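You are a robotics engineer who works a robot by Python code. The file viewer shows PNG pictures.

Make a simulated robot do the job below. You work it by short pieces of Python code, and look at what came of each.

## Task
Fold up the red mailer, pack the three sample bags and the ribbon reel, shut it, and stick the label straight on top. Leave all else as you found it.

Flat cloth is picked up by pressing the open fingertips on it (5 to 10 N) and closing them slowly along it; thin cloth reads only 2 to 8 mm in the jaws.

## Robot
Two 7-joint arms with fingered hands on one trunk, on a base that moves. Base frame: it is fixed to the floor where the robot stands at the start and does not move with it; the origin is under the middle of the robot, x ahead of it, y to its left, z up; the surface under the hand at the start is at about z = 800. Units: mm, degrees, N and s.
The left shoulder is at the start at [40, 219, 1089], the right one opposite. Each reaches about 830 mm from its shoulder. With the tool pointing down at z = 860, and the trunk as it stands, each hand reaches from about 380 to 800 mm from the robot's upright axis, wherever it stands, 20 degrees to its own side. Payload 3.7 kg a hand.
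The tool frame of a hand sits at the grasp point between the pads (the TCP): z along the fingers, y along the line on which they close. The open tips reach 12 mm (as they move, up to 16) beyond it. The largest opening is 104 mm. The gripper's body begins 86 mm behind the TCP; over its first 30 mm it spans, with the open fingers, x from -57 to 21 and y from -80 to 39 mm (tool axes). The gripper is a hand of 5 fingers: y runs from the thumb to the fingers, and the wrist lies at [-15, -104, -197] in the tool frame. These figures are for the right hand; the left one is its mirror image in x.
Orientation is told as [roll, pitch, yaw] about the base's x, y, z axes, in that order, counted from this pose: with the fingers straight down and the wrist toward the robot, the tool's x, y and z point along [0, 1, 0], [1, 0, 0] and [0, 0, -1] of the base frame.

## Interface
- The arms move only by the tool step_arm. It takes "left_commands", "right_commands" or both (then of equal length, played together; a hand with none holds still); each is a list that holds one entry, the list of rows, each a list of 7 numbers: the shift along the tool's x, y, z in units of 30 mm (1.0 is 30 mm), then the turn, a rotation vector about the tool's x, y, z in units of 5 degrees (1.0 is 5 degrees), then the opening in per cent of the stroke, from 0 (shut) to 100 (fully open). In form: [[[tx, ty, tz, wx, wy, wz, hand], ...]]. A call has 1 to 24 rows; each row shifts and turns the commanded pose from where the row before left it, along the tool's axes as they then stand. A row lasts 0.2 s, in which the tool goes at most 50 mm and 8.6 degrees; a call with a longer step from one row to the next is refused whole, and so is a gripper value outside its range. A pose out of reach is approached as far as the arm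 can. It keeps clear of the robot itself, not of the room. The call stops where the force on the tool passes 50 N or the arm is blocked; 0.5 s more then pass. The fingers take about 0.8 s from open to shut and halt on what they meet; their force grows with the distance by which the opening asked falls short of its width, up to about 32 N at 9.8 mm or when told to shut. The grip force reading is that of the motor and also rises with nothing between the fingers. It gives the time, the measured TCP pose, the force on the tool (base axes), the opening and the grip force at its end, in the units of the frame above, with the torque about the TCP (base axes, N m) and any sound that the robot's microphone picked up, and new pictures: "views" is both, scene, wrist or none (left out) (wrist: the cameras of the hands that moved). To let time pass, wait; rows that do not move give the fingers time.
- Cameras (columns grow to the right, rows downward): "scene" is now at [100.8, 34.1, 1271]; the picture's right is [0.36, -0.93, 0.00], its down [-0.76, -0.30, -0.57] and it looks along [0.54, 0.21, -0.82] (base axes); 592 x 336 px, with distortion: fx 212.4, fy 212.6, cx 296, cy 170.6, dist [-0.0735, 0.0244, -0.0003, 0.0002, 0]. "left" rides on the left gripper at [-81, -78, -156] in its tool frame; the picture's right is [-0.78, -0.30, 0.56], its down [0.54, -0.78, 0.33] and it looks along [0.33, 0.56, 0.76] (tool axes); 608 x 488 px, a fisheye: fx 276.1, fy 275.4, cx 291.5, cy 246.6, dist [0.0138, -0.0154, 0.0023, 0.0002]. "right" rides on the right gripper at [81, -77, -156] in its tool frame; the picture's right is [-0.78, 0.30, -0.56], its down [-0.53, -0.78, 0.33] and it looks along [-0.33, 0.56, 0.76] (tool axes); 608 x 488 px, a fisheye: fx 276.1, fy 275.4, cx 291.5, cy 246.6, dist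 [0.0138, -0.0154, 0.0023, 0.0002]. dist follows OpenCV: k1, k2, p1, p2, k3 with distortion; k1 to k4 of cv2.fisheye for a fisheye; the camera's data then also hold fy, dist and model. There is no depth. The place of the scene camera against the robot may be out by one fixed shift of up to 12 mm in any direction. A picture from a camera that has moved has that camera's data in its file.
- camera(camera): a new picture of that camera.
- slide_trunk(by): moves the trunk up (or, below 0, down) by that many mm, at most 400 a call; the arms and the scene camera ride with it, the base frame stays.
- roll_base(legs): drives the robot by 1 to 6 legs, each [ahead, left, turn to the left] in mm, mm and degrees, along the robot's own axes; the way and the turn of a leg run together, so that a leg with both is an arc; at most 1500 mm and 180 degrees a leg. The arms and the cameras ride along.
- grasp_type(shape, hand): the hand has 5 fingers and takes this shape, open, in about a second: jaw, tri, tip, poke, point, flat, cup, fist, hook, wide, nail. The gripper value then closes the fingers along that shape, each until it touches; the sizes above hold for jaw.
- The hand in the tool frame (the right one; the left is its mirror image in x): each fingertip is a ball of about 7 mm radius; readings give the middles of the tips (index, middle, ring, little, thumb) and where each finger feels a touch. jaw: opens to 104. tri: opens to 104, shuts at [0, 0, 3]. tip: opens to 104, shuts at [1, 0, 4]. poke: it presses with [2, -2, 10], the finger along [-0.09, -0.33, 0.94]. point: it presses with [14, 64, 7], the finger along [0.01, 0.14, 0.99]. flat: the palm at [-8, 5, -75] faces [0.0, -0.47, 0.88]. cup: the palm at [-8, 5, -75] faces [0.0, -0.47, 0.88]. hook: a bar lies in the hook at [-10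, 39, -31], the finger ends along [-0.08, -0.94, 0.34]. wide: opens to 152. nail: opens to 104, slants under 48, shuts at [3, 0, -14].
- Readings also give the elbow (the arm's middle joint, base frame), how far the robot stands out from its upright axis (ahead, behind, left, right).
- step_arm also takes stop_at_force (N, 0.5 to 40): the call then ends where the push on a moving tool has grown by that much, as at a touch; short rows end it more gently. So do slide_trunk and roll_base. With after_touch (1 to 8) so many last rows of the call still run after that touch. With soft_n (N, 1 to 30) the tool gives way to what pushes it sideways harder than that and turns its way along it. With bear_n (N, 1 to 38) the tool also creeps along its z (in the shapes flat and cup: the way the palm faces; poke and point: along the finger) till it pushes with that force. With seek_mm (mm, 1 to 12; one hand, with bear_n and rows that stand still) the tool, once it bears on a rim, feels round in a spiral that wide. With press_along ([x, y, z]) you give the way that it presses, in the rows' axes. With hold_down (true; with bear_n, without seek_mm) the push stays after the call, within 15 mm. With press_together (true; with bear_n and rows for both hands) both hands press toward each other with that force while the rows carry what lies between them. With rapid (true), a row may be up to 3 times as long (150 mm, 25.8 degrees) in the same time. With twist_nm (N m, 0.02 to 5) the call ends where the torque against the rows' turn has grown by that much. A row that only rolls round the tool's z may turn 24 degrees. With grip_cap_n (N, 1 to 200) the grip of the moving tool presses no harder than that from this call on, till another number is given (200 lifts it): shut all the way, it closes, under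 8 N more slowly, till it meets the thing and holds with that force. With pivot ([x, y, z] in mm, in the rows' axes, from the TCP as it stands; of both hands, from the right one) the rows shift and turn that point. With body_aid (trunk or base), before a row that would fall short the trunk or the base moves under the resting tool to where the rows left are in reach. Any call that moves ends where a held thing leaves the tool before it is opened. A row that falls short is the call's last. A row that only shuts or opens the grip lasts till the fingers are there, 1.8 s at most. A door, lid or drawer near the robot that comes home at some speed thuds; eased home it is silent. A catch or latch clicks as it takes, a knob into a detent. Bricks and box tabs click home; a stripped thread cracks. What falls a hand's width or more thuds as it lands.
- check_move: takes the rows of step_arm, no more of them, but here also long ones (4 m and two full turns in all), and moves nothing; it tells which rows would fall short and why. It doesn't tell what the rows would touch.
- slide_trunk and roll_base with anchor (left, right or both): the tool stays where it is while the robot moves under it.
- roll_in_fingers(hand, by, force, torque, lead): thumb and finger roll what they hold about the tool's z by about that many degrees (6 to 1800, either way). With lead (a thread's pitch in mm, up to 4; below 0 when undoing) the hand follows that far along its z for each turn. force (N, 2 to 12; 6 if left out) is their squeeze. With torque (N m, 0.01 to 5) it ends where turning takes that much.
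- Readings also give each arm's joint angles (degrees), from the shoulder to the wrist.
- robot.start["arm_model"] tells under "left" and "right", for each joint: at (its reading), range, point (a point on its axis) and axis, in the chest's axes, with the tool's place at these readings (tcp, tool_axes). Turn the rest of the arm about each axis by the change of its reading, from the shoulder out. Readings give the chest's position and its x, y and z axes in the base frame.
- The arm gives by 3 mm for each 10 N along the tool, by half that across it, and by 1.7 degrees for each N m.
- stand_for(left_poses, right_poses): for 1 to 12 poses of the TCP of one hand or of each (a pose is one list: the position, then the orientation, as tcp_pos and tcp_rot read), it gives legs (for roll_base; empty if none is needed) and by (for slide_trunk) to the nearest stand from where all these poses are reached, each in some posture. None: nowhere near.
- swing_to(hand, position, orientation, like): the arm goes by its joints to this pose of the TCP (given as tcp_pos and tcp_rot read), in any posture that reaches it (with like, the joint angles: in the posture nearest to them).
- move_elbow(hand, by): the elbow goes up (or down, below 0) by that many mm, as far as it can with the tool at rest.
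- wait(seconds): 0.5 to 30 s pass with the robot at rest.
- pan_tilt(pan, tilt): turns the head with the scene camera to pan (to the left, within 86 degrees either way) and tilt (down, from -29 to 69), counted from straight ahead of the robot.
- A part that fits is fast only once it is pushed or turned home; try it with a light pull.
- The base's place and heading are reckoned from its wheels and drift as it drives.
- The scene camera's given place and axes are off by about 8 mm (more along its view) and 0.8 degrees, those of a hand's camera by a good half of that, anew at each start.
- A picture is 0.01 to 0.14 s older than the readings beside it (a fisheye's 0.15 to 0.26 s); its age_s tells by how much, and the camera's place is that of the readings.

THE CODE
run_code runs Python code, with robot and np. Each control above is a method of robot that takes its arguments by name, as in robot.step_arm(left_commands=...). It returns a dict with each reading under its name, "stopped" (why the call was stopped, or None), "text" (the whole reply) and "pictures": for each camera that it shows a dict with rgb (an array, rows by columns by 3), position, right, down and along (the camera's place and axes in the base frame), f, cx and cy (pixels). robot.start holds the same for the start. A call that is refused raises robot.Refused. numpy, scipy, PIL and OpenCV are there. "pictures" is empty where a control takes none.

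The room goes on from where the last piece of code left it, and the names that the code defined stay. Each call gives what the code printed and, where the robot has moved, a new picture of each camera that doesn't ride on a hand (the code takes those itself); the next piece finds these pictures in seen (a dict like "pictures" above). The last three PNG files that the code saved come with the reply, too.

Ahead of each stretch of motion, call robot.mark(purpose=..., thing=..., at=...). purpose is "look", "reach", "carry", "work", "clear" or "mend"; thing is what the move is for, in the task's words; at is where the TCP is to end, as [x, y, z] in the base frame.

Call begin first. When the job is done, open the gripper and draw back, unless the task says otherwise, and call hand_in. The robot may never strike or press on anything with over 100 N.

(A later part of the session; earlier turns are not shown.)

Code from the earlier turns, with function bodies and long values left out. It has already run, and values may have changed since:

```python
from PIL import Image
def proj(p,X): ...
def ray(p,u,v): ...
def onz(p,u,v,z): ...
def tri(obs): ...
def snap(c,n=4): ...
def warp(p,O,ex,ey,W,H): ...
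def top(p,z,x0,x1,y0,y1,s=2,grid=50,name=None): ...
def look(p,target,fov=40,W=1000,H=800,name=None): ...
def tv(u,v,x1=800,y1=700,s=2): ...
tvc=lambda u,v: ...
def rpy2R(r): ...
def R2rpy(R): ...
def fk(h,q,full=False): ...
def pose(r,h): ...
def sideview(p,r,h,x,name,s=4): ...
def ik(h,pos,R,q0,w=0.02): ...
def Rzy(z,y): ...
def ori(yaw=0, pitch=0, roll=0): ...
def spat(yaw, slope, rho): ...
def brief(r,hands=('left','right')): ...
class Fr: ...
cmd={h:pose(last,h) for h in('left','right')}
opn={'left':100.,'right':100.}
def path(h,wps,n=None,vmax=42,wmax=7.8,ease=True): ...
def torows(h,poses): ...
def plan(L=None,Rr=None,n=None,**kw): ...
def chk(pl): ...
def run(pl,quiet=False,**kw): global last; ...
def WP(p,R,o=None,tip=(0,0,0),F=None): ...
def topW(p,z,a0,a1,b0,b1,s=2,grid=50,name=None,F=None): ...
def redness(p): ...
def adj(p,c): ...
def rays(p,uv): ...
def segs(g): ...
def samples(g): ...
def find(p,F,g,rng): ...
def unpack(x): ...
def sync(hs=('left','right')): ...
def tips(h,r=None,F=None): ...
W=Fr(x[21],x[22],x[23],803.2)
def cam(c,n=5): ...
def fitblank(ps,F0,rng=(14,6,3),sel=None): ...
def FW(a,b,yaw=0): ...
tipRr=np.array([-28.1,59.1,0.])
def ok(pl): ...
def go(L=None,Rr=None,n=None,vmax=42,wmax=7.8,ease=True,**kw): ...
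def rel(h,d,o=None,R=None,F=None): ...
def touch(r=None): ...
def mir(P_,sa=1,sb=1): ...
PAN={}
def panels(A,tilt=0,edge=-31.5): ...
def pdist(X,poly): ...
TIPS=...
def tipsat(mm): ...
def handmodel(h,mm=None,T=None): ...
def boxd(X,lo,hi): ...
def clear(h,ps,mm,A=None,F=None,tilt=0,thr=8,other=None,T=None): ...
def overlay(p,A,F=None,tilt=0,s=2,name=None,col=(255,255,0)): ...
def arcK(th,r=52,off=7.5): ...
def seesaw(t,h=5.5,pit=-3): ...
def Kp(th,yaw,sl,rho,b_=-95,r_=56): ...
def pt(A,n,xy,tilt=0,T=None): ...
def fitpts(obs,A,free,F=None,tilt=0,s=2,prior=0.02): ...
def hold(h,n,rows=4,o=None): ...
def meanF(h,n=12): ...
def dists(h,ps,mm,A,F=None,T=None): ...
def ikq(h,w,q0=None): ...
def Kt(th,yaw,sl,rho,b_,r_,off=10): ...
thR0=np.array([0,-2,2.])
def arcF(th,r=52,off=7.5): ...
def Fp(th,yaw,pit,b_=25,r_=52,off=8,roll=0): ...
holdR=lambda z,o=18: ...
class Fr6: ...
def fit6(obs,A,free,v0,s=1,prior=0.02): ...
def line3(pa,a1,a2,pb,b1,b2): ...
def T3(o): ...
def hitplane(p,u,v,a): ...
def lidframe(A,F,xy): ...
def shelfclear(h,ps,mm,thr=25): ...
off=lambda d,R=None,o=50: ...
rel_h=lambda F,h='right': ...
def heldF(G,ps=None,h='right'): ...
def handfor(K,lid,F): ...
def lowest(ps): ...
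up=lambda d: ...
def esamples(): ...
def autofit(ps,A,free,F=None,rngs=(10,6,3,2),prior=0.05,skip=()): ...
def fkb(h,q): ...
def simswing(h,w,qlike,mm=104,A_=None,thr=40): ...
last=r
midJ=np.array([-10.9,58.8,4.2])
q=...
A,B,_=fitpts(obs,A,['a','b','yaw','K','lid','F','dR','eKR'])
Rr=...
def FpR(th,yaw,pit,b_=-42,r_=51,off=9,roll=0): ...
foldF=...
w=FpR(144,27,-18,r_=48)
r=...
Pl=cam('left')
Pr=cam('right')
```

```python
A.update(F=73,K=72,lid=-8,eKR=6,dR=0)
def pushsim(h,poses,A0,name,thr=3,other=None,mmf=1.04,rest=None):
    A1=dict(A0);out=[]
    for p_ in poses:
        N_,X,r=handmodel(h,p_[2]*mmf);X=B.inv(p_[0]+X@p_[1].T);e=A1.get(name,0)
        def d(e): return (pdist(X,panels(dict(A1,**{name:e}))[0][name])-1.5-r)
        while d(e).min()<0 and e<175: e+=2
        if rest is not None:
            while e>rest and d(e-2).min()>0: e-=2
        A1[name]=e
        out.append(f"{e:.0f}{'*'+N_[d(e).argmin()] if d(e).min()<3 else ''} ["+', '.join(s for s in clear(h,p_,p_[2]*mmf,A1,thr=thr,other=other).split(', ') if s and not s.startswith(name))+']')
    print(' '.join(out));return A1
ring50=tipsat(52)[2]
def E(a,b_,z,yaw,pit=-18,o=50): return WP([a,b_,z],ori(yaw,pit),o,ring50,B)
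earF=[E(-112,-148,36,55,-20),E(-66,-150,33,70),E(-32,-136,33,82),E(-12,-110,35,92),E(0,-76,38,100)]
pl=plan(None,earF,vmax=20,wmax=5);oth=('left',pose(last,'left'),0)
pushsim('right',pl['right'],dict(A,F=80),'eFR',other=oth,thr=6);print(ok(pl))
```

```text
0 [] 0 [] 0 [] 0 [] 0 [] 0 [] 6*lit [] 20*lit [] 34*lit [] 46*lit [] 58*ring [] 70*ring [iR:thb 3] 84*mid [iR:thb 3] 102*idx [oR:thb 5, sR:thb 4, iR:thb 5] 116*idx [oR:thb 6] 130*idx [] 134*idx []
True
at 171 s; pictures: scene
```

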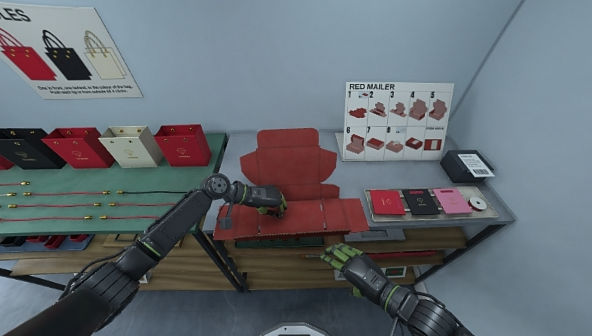

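```python
import inspect
print(A)
p=cam('scene')
overlay(p,A,B,name='ov.png')
```

```text
{'K': 72, 'lid': -8, 'F': 73, 'dR': 0, 'eKR': 6}
at 171 s; pictures: ov.png
```

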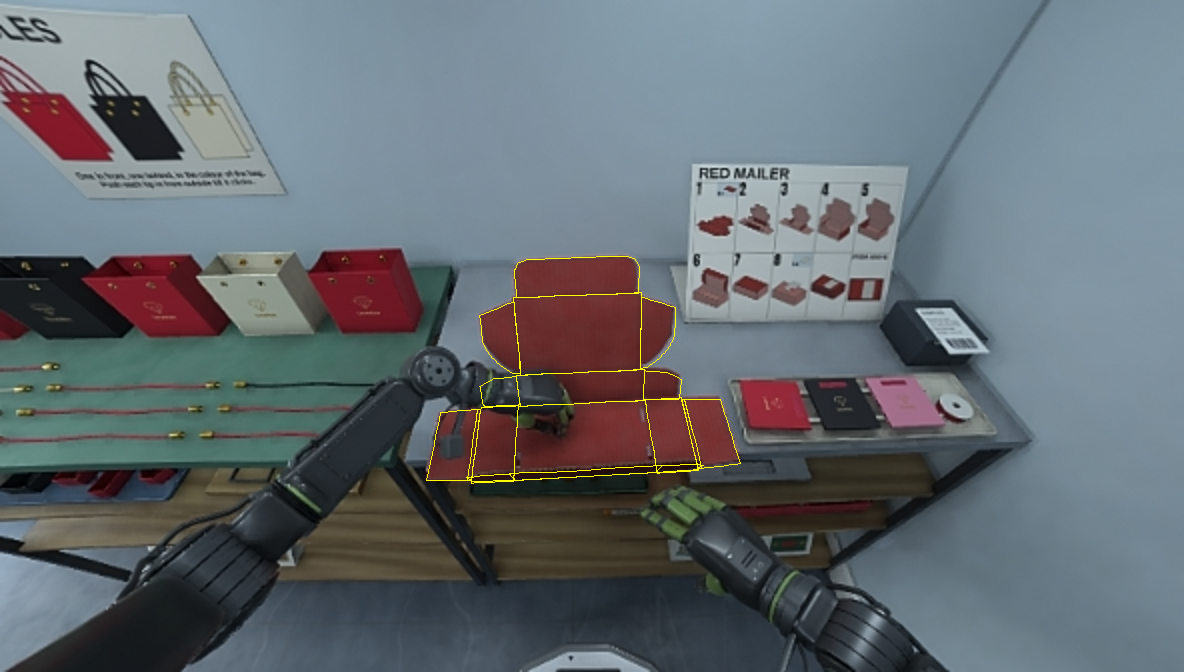

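```python
for k,v in PAN.items(): print(k,v[0],v[1],v[2],np.round(np.array(v[3]),1).tolist())
print(TIPS)
print(ring50,tipRr,midJ,thR0)
earF=[E(-112,-148,37,55,-20),E(-66,-150,35,70),E(-32,-136,36,82),E(-12,-110,37,92),E(0,-76,39,100)]
pl=plan(None,earF,vmax=20,wmax=5);print(len(pl['right']),ok(pl))
LH=('left',pose(last,'left'),0)
A1=pushsim('right',pl['right'],A,'eFR',other=LH,thr=6)
look(p,B.p([0,-120,20]),40,900,700,'z.png')
```

```text
base None None None [[-66.5, -108.5], [66.5, -108.5], [66.5, 108.5], [-66.5, 108.5]]
F base (-66.5, 0) (-1, 0) [[-66.5, -105.0], [-129.5, -105.0], [-129.5, 105.0], [-66.5, 105.0]]
K base (66.5, 0) (1, 0) [[66.5, -105.0], [129.5, -105.0], [129.5, 105.0], [66.5, 105.0]]
lid K (129.5, 0) (1, 0) [[129.5, -97.5], [259.0, -97.5], [259.0, 97.5], [129.5, 97.5]]
tuck lid (259, 0) (1, 0) [[259, -93], [300, -93], [311, -87], [316, -74], [316, 74], [311, 87], [300, 93], [259, 93]]
eFL F (0, 105) (0, 1) [[-69.5, 105.0], [-127.0, 105.0], [-124.5, 142.0], [-111.5, 167.0], [-72.0, 167.0], [-69.5, 163.0]]
eKL K (0, 105) (0, 1) [[69.5, 105.0], [127.0, 105.0], [124.5, 142.0], [111.5, 167.0], [72.0, 167.0], [69.5, 163.0]]
oL base (0, 108.5) (0, 1) [[-67.5, 108.5], [67.5, 108.5], [67.5, 171.5], [-67.5, 171.5]]
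sL oL (0, 171.5) (0, 1) [[-64.0, 171.5], [64.0, 171.5], [64.0, 177.5], [-64.0, 177.5]]
iL sL (0, 177.5) (0, 1) [[-64.0, 177.5], [64.0, 177.5], [61.0, 239.0], [-61.0, 239.0]]
dL lid (0, 97.5) (0, 1) [[132.0, 97.5], [134.0, 111.0], [148.0, 129.0], [166.0, 143.0], [186.0, 152.0], [233.0, 152.0], [252.0, 99.0], [252.0, 97.5]]
eFR F (0, -105) (0, -1) [[-69.5, -105.0], [-127.0, -105.0], [-124.5, -142.0], [-111.5, -167.0], [-72.0, -167.0], [-69.5, -163.0]]
eKR K (0, -105) (0, -1) [[69.5, -105.0], [127.0, -105.0], [124.5, -142.0], [111.5, -167.0], [72.0, -167.0], [69.5, -163.0]]
oR base (0, -108.5) (0, -1) [[-67.5, -108.5], [67.5, -108.5], [67.5, -171.5], [-67.5, -171.5]]
sR oR (0, -171.5) (0, -1) [[-64.0, -171.5], [64.0, -171.5], [64.0, -177.5], [-64.0, -177.5]]
iR sR (0, -177.5) (0, -1) [[-64.0, -177.5], [64.0, -177.5], [61.0, -239.0], [-61.0, -239.0]]
dR lid (0, -97.5) (0, -1) [[132.0, -97.5], [134.0, -111.0], [148.0, -129.0], [166.0, -143.0], [186.0, -152.0], [233.0, -152.0], [252.0, -99.0], [252.0, -97.5]]
{0: [[6, 7, 4], [-11, 7, 4], [-27, 8, 0], [-42, 10, -12], [0, -8, 3]], 32: [[5.6, 23, 3.6], [-10.9, 22.5, 4.5], [-26.5, 22.4, 0.1], [-42.7, 24.9, -11.8], [0, -23.9, 3.4]], 104: [[6, 58, 3.2], [-11, 58.8, 4.2], [-28, 59, 0], [-43, 57.5, -19.5], [0, -59.3, 1.7]], 152: [[6, 83.6, -13], [-10.7, 81.3, -12.5], [-28, 79.4, -13.8], [-44.8, 74, -33], [1.8, -82.7, -14]]}
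[-26.91666667  32.56666667   0.07222222] [-28.1  59.1   0. ] [-10.9  58.8   4.2] [ 0. -2.  2.]
17 True
0 [] 0 [] 0 [] 0 [] 0 [] 0 [] 12*lit [] 26*lit [] 38*lit [] 50*ring [] 62*ring [] 72*mid [] 84*mid [] 100*idx [] 112*idx [] 124*idx [] 130*idx []
at 171 s; pictures: scene, z.png
```

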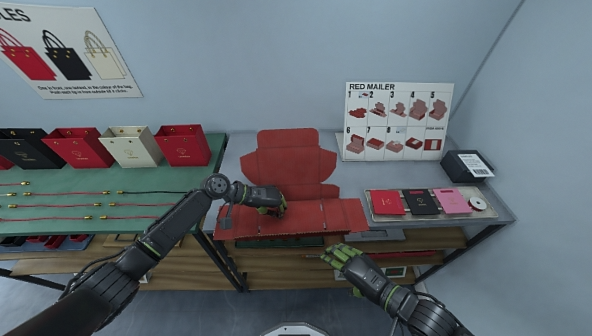

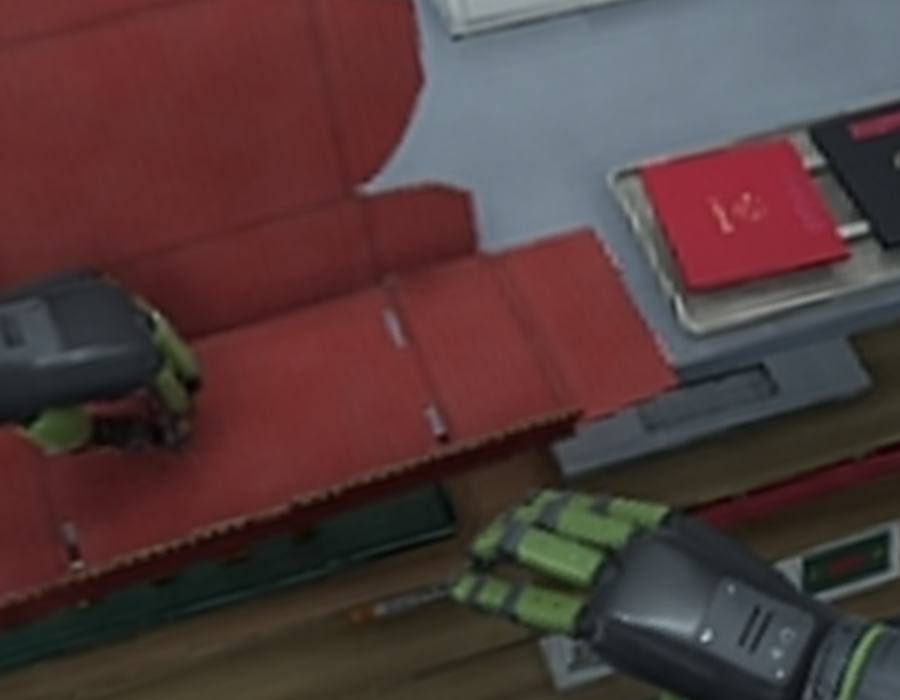

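```python
earF=[E(-112,-148,37,55,-20),E(-66,-150,35,70),E(-32,-136,36,82),E(-12,-110,37,92),E(-2,-74,39,100)]
pl=plan(None,earF,vmax=20,wmax=5);assert ok(pl)
robot.mark(purpose='work',thing='red mailer: front right ear',at=[float(v) for v in pl['right'][-1][0]])
r=run(pl)
print(tips('right',B))
p=cam('scene');look(p,B.p([0,-100,20]),40,900,700,'z.png')
q=cam('right');Image.fromarray(q['rgb']).resize((1216,976)).save('r.png')
q2=cam('left');Image.fromarray(q2['rgb']).resize((1216,976)).save('l.png')
```

```text
right W [-149.8 -115.6   23.5] err [-0.2 -0.9 -5.5] 0.5 F [-0.3 -0.7  0.3] open 52.1 grip 0.0
time: 176.0 | left_still pressing with: 22 | right_touch: [[9.9, 41.1, 4.7], -, -, -, -] | right joints allow a turn about the tool's z of: [220.0, -360.0]
Traceback (most recent call last):
  File "code80", line 5, in <module>
    print(tips('right',B))
          ~~~~^^^^^^^^^^^
  File "code13", line 7, in tips
    r=r or last;F=F or W;p,R=pose(r,h);return F.inv(p+np.array(r[h+'_fingertips'])@R.T)
                             ~~~~^^^^^
  File "code6", line 3, in pose
    def pose(r,h): return np.array(r[h+'_tcp_pos'],float),rpy2R(r[h+'_tcp_rot'])
                                   ~^^^^^^^^^^^^^^
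TypeError: 'Fr' object is not subscriptable
at 176 s; pictures: scene
```

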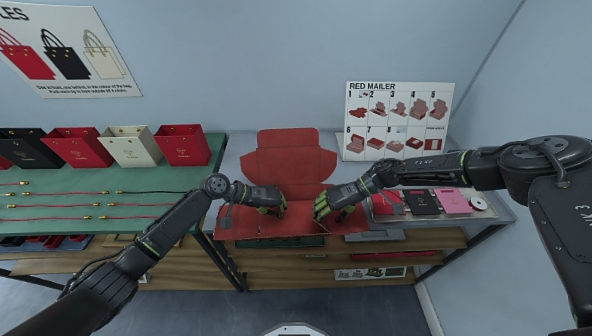

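```python
print(np.round(tips('right',F=B),1))
p=cam('scene');look(p,B.p([0,-100,20]),40,900,700,'z.png')
q=cam('right');Image.fromarray(q['rgb']).resize((1216,976)).save('r.png')
q2=cam('left');Image.fromarray(q2['rgb']).resize((1216,976)).save('l.png')
print(last['text'])
```

```text
[[ -34.2  -79.2   30. ]
 [ -18.   -75.5   30.1]
 [  -1.6  -73.7   33.1]
 [  14.3  -72.6   45.6]
 [ -17.4 -141.5   10.1]]
time: 176.0
left_tcp_pos: [310.5, 523.9, 813.6]
left_tcp_rot: [0.2, -15.8, -74.8]
left_ft_force: [0.0, 2.6, 21.3]
left_still pressing with: 22
left_ft_torque: [-0.07, 0.01, -0.02]
left_opening: 0.0
left_grip_force: 32.4
left_shape: jaw
left_fingertips: [[-6.8, 4.7, 4.9], [7.8, 1.6, 2.1], [27.4, 4.1, -0.7], [42.8, 6.2, -11.4], [-0.8, 0.0, -0.9]]
left_joint angles: [31.0, 26.3, -41.6, 82.8, 81.9, -58.6, -59.3]
left_elbow: [16.3, 799.0, 979.4]
right_tcp_pos: [298.6, 365.4, 826.7]
right_tcp_rot: [0.5, -17.9, 107.5]
right_ft_force: [-0.2, -0.7, 0.3]
right_ft_torque: [0.01, 0.03, 0.01]
right_opening: 52.1
right_grip_force: 0.0
right_shape: jaw
right_fingertips: [[5.5, 32.7, 3.8], [-11.1, 33.6, 3.8], [-27.6, 33.5, 0.5], [-43.3, 35.8, -12.0], [-0.5, -34.6, 2.9]]
right_touch: [[9.9, 41.1, 4.7], -, -, -, -]
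right_joint angles: [84.7, 32.5, -131.3, 72.8, -3.4, 49.8, 60.2]
right_elbow: [187.7, 88.7, 1182.8]
right joints allow a turn about the tool's z of: [220.0, -360.0]
trunk travel left (down, up): [-460.0, 11.0]
robot x, y, heading: [-152.7, 432.3, 4.8]
stands out: [550.0, 300.0, 427.0, 456.0]
chest position: [-154.1, 436.8, 1220.9]
chest axes: [[0.9964, 0.0845, -0.0007], [-0.0845, 0.9964, 0.0001], [0.0007, -0.0001, 1.0]]
head pan, tilt: [0.0, 48.0]
at 176 s; pictures: z.png, r.png, l.png
```

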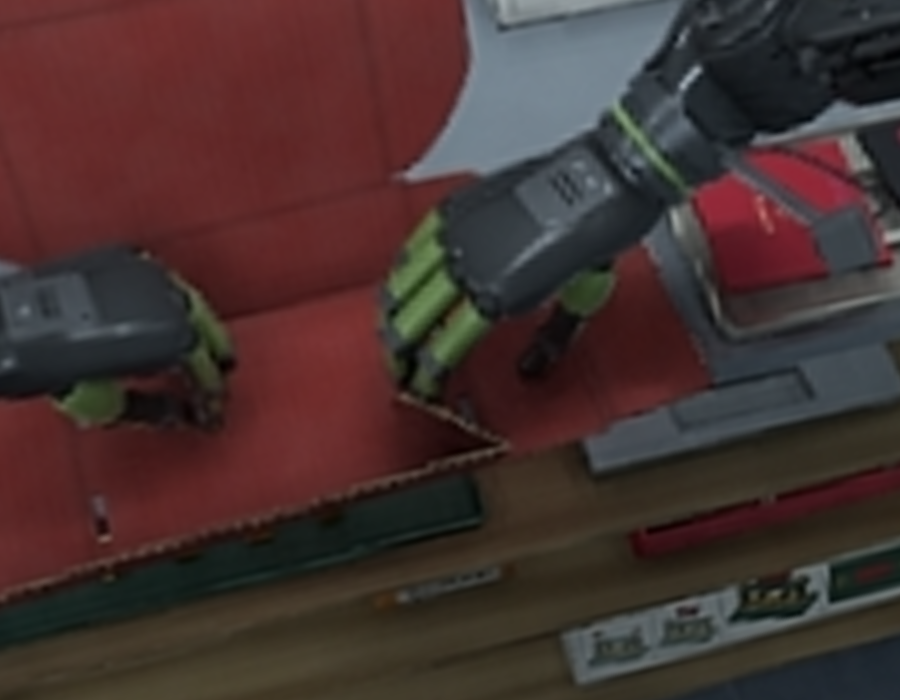

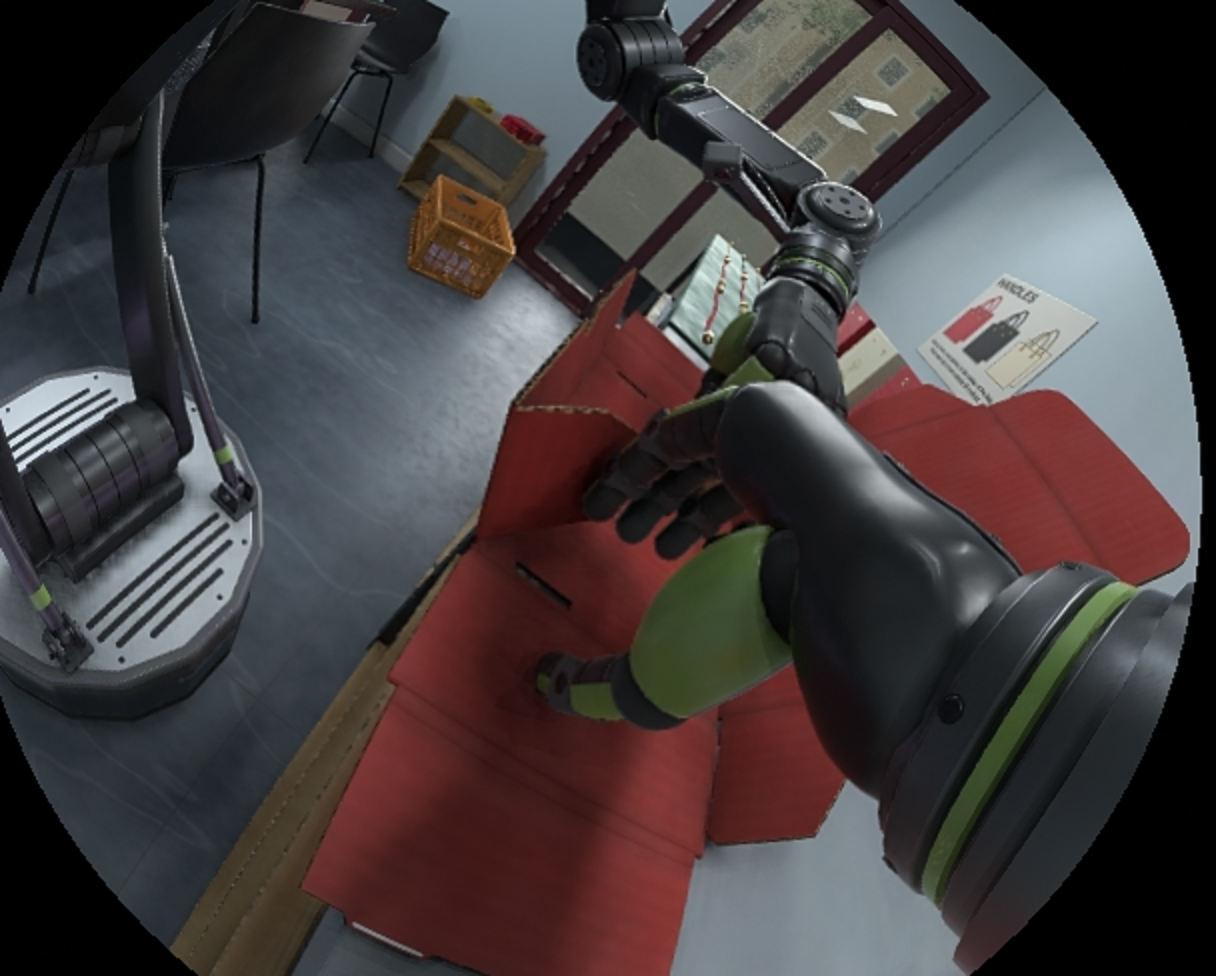

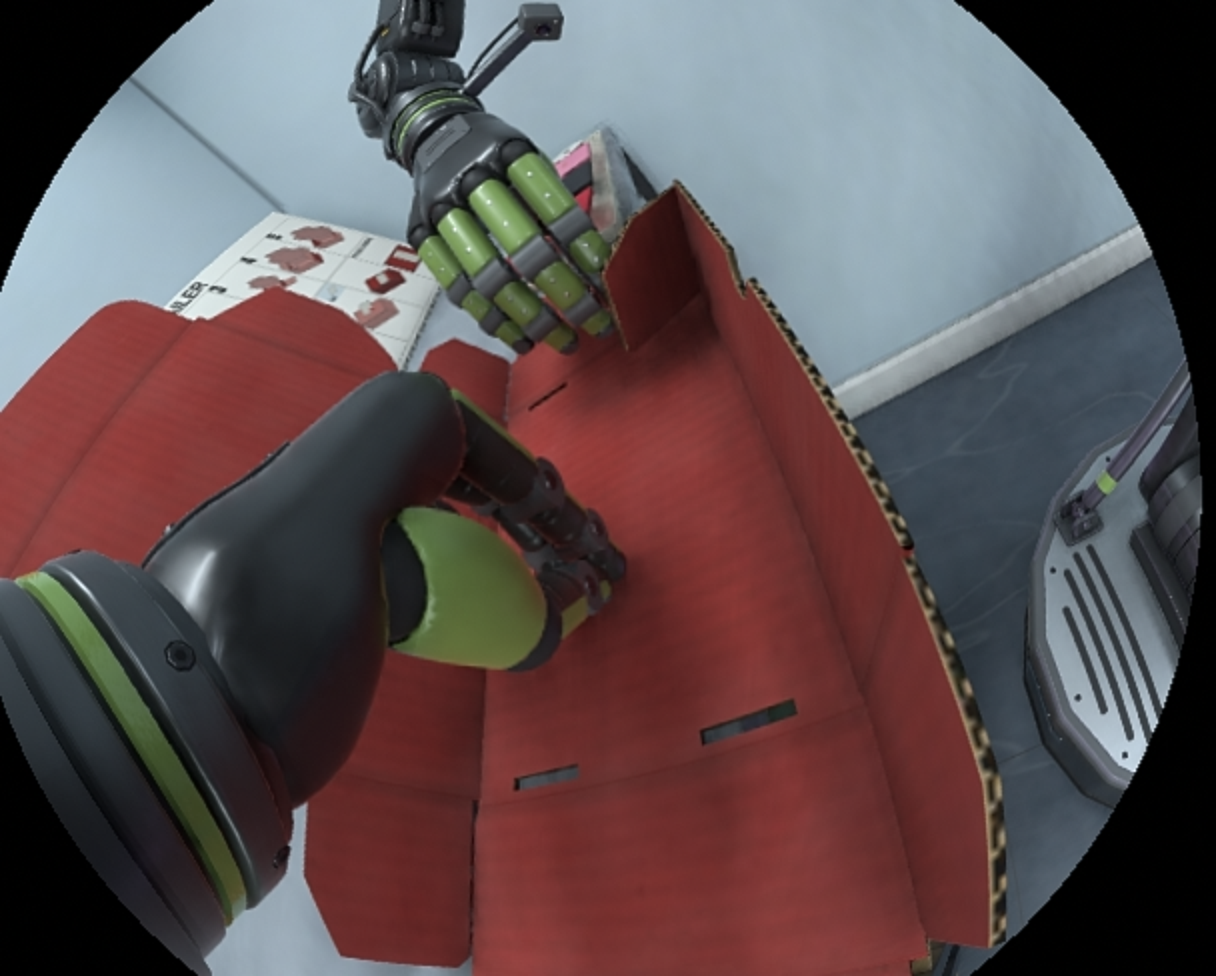

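```python
def I(a,b_,z,yaw,pit=-14,o=42,h='right',roll=0):
    t=tipsat(o*1.04)[0]*([-1,1,1] if h=='left' else 1)
    return WP([a,b_,z],ori(yaw,pit,roll),o,t,B)
A['eFR']=70
LH=('left',pose(last,'left'),0)
toK=[I(-5,-105,58,88,-16,46),I(40,-150,72,62),I(84,-158,72,42),I(104,-156,56,32),I(100,-153,38,30)]
pl1=plan(None,toK,vmax=26,wmax=6);print(len(pl1['right']),ok(pl1))
for p_ in pl1['right']:
    print(np.round(B.inv(p_[0]+p_[1]@tipsat(p_[2]*1.04)[0])),clear('right',p_,p_[2]*1.04,A,thr=10,other=LH))
sv=(cmd['right'],opn['right'])
cmd['right']=pl1['right'][-1][:2];opn['right']=pl1['right'][-1][2]
earK=[I(72,-152,38,30),I(44,-134,38,30),I(30,-108,38,30),I(34,-83,38,30)]
pl2=plan(None,earK,vmax=18,wmax=5);print(len(pl2['right']))
cmd['right'],opn['right']=sv
pushsim('right',pl2['right'],A,'eKR',other=LH,thr=8)
print(ok({'right':(pl1['right']+pl2['right'])[:24]}))
```

```text
16 True
[-29. -84.  41.] 
[-16. -94.  51.] 
[  -5. -105.   58.] 
[   4. -114.   62.] 
[  12. -125.   66.] 
[  20. -135.   69.] 
[  28. -143.   71.] 
[  36. -149.   72.] 
[  46. -151.   72.] 
[  57. -153.   72.] 
[  68. -155.   72.] 
[  79. -157.   72.] dR:midP 7
[  90. -158.   71.] dR:midP 3
[ 101. -157.   62.] dR:idxP -8
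[ 103. -155.   48.] dR:idxP -5
[ 100. -153.   38.] dR:idxP -3
10
6 [dR:idxP -0] 12*idx [dR:idxP 6] 30*idx [] 48*idx [] 66*idx [] 82*idx [] 96*idx [] 110*idx [eFR:thb 2] 124*idx [eFR:thb -9] 130*idx [eFR:thb -11]
True
at 176 s; pictures: scene
```

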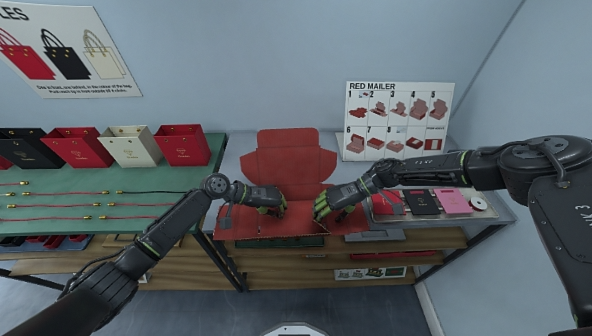

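```python
def chain(h,segs):
    sv=(cmd[h],opn[h]);out=[]
    for wps,kw in segs:
        ps=path(h,wps,**kw);out.append(ps);cmd[h]=ps[-1][:2];opn[h]=ps[-1][2]
    cmd[h],opn[h]=sv
    return out
toK=[I(-5,-108,58,88,-18,44),I(36,-152,72,62,-22,36),I(78,-164,70,42,-27,32),I(99,-163,58,32,-30,32),I(97,-157,43,30,-30,32)]
earK=[I(72,-152,42,30,-28,32),I(44,-134,42,32,-24,30),I(30,-108,42,35,-20,28),I(34,-82,42,38,-18,26)]
s1,s2=chain('right',[(toK,dict(vmax=27,wmax=6.3)),(earK,dict(vmax=18,wmax=5))])
print(len(s1),len(s2))
for p_ in s1:
    print(np.round(B.inv(p_[0]+p_[1]@tipsat(p_[2]*1.04)[0])),clear('right',p_,p_[2]*1.04,A,thr=10,other=LH))
pushsim('right',s2,A,'eKR',other=LH,thr=8)
pushsim('right',s2,dict(A,K=85),'eKR',other=LH,thr=8)
print(ok({'right':(s1+s2)[:24]}))
```

```text
15 9
[-28. -85.  41.] 
[-15. -98.  52.] 
[  -3. -110.   59.] 
[   6. -121.   63.] 
[  14. -131.   67.] 
[  21. -141.   70.] 
[  29. -148.   71.] 
[  38. -153.   72.] 
[  48. -156.   72.] 
[  59. -159.   72.] 
[  70. -162.   71.] 
[  81. -165.   70.] 
[  94. -165.   64.] dR:idxP 10
[  99. -161.   53.] dR:idxP 6
[  97. -157.   43.] eKR:thb 8, dR:idxP 6
6 [] 20*idx [] 38*idx [] 58*idx [] 74*idx [] 92*idx [] 108*idx [eFR:thb 5] 124*idx [eFR:thb -2] 130*idx [eFR:thbP -2]
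6 [dR:idxP 5] 6*idx [dR:idxP 5] 24*idx [] 46*idx [] 68*idx [] 92*idx [] 112*idx [eFR:thb 5] 132*idx [eFR:thb -2, dR:lit 6] 140*mid [K:ring 7, lid:ringP 7, eFR:thbP -2, dR:lit 3]
True
at 176 s; pictures: scene
```

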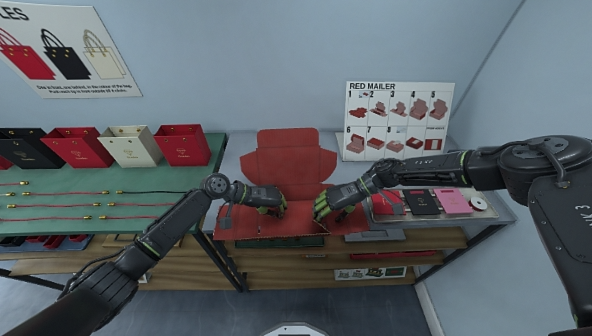

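```python
robot.mark(purpose='reach',thing='red mailer: back right ear',at=[float(v) for v in s1[-1][0]])
r=run({'right':s1})
print(np.round(tips('right',F=B),1))
def pics(t=(0,-100,20),fov=40,hs=('right','left')):
    global p,q,q2
    p=cam('scene');look(p,B.p(t),fov,900,700,'z.png')
    if 'right' in hs: q=cam('right');Image.fromarray(q['rgb']).resize((1216,976),Image.BICUBIC).save('r.png')
    if 'left' in hs: q2=cam('left');Image.fromarray(q2['rgb']).resize((1216,976),Image.BICUBIC).save('l.png')
pics()
```

```text
right W [ -43.9 -177.3   27.8] err [ 0.1 -2.  -6.5] 0.3 F [ 0.3 -0.2  0.6] open 32.5 grip 0.0
time: 179.4 | left_still pressing with: 22 | right joints allow a turn about the tool's z of: [250.0, -290.0]
[[  96.5 -157.9   36.5]
 [ 106.3 -173.3   35.9]
 [ 112.1 -188.8   39.4]
 [ 116.4 -202.9   51.6]
 [  63.4 -185.1   12.7]]
at 179 s; pictures: scene, z.png, r.png, l.png
```

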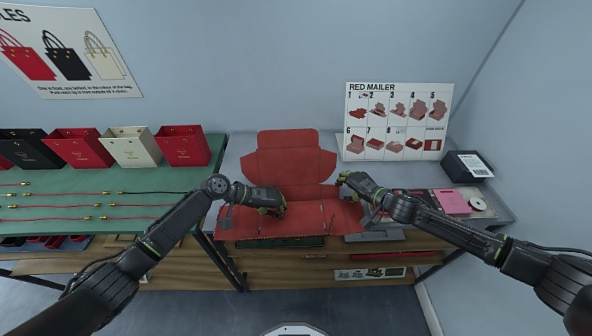

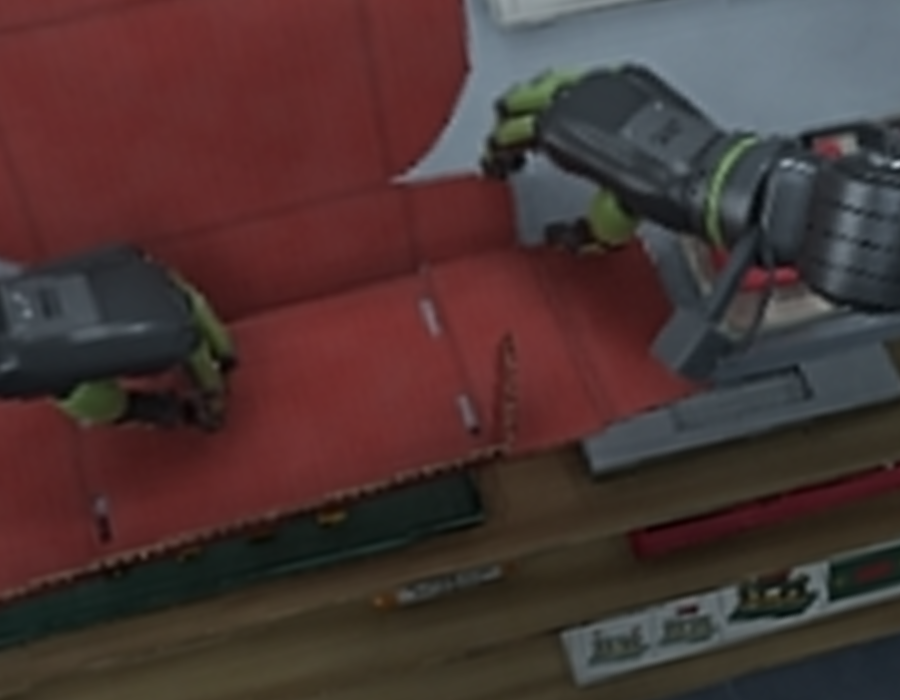

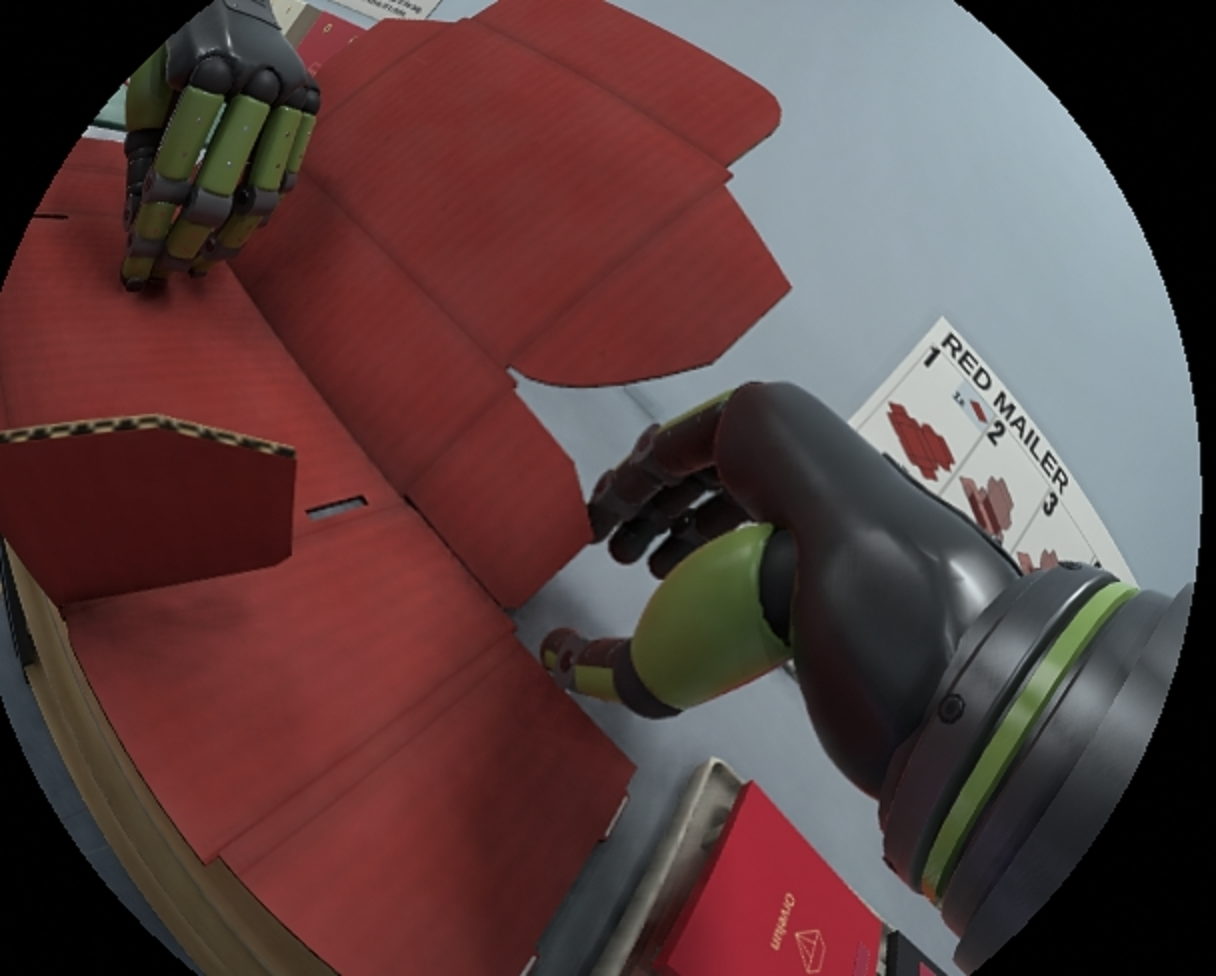

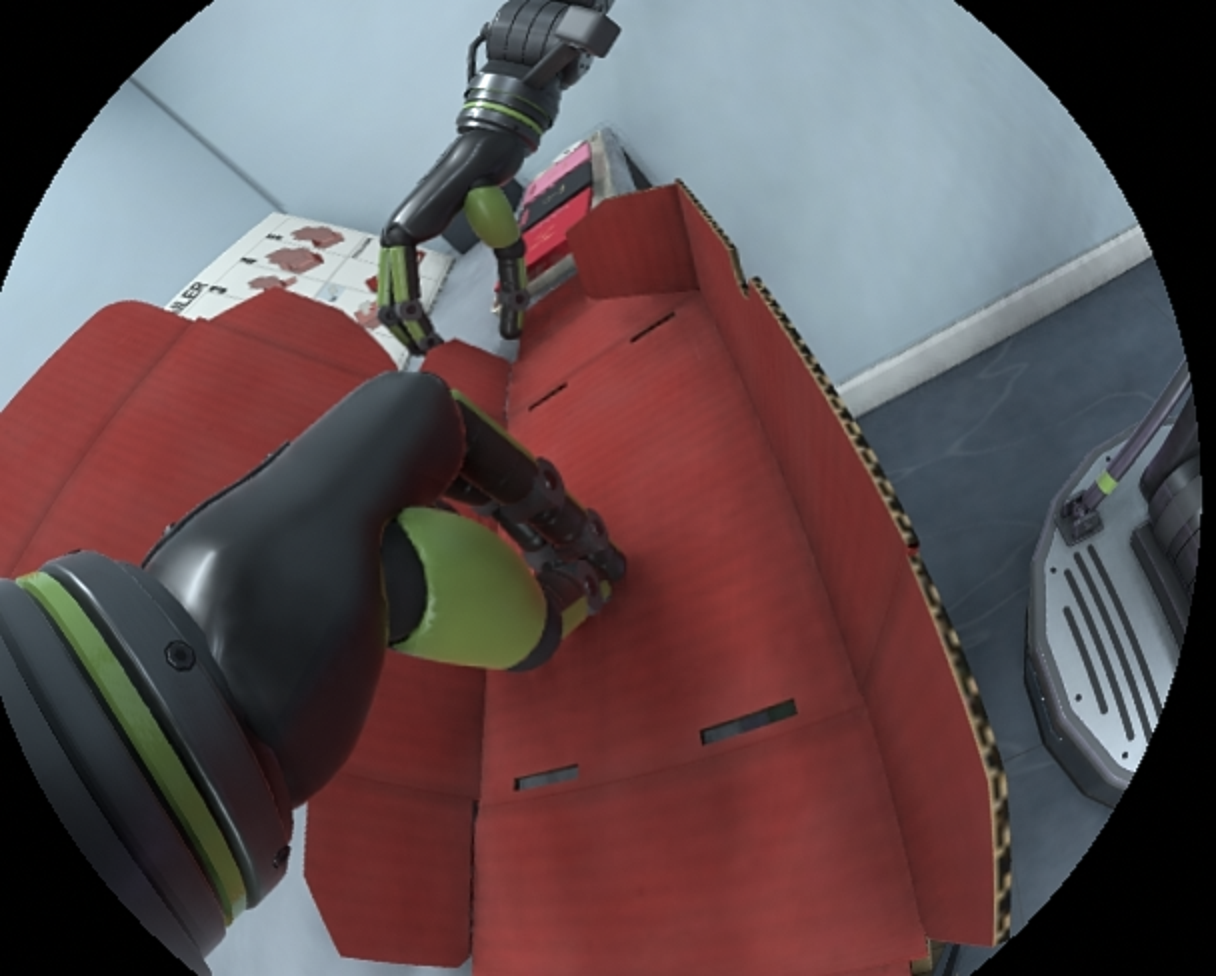

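```python
earK=[I(86,-151,39,30,-30,32),I(68,-147,40,30,-28,32),I(44,-132,41,32,-24,30),I(31,-108,41,35,-20,28),I(34,-83,41,38,-18,26)]
pl=plan(None,earK,vmax=18,wmax=5);assert ok(pl)
pushsim('right',pl['right'],A,'eKR',other=LH,thr=8)
robot.mark(purpose='work',thing='red mailer: back right ear',at=[float(v) for v in pl['right'][-1][0]])
r=run(pl)
print(np.round(tips('right',F=B),1))
pics()
```

```text
6 [sR:thb 7, iR:thb 7] 18*idx [] 38*idx [] 56*idx [] 74*idx [] 90*idx [] 106*idx [eFR:thb 6] 122*idx [eFR:thb -2] 130*idx [eFR:thbP -2]
right W [-106.3 -102.3   40.2] err [-0.7  2.1  2.1] 0.1 F [ 1.1 -0.4  1.7] open 26.3 grip 0.0
time: 181.7 | left_still pressing with: 22 | right_touch: [[9.8, 36.0, -6.0], -, -, -, [6.9, -36.6, -19.3]] | right joints allow a turn about the tool's z of: [130.0, -300.0]
[[  33.5  -80.    43. ]
 [  43.8  -93.    42.8]
 [  53.5 -107.3   46.9]
 [  61.3 -121.2   58.8]
 [   6.2 -109.6   30.8]]
at 182 s; pictures: scene, z.png, r.png, l.png
```

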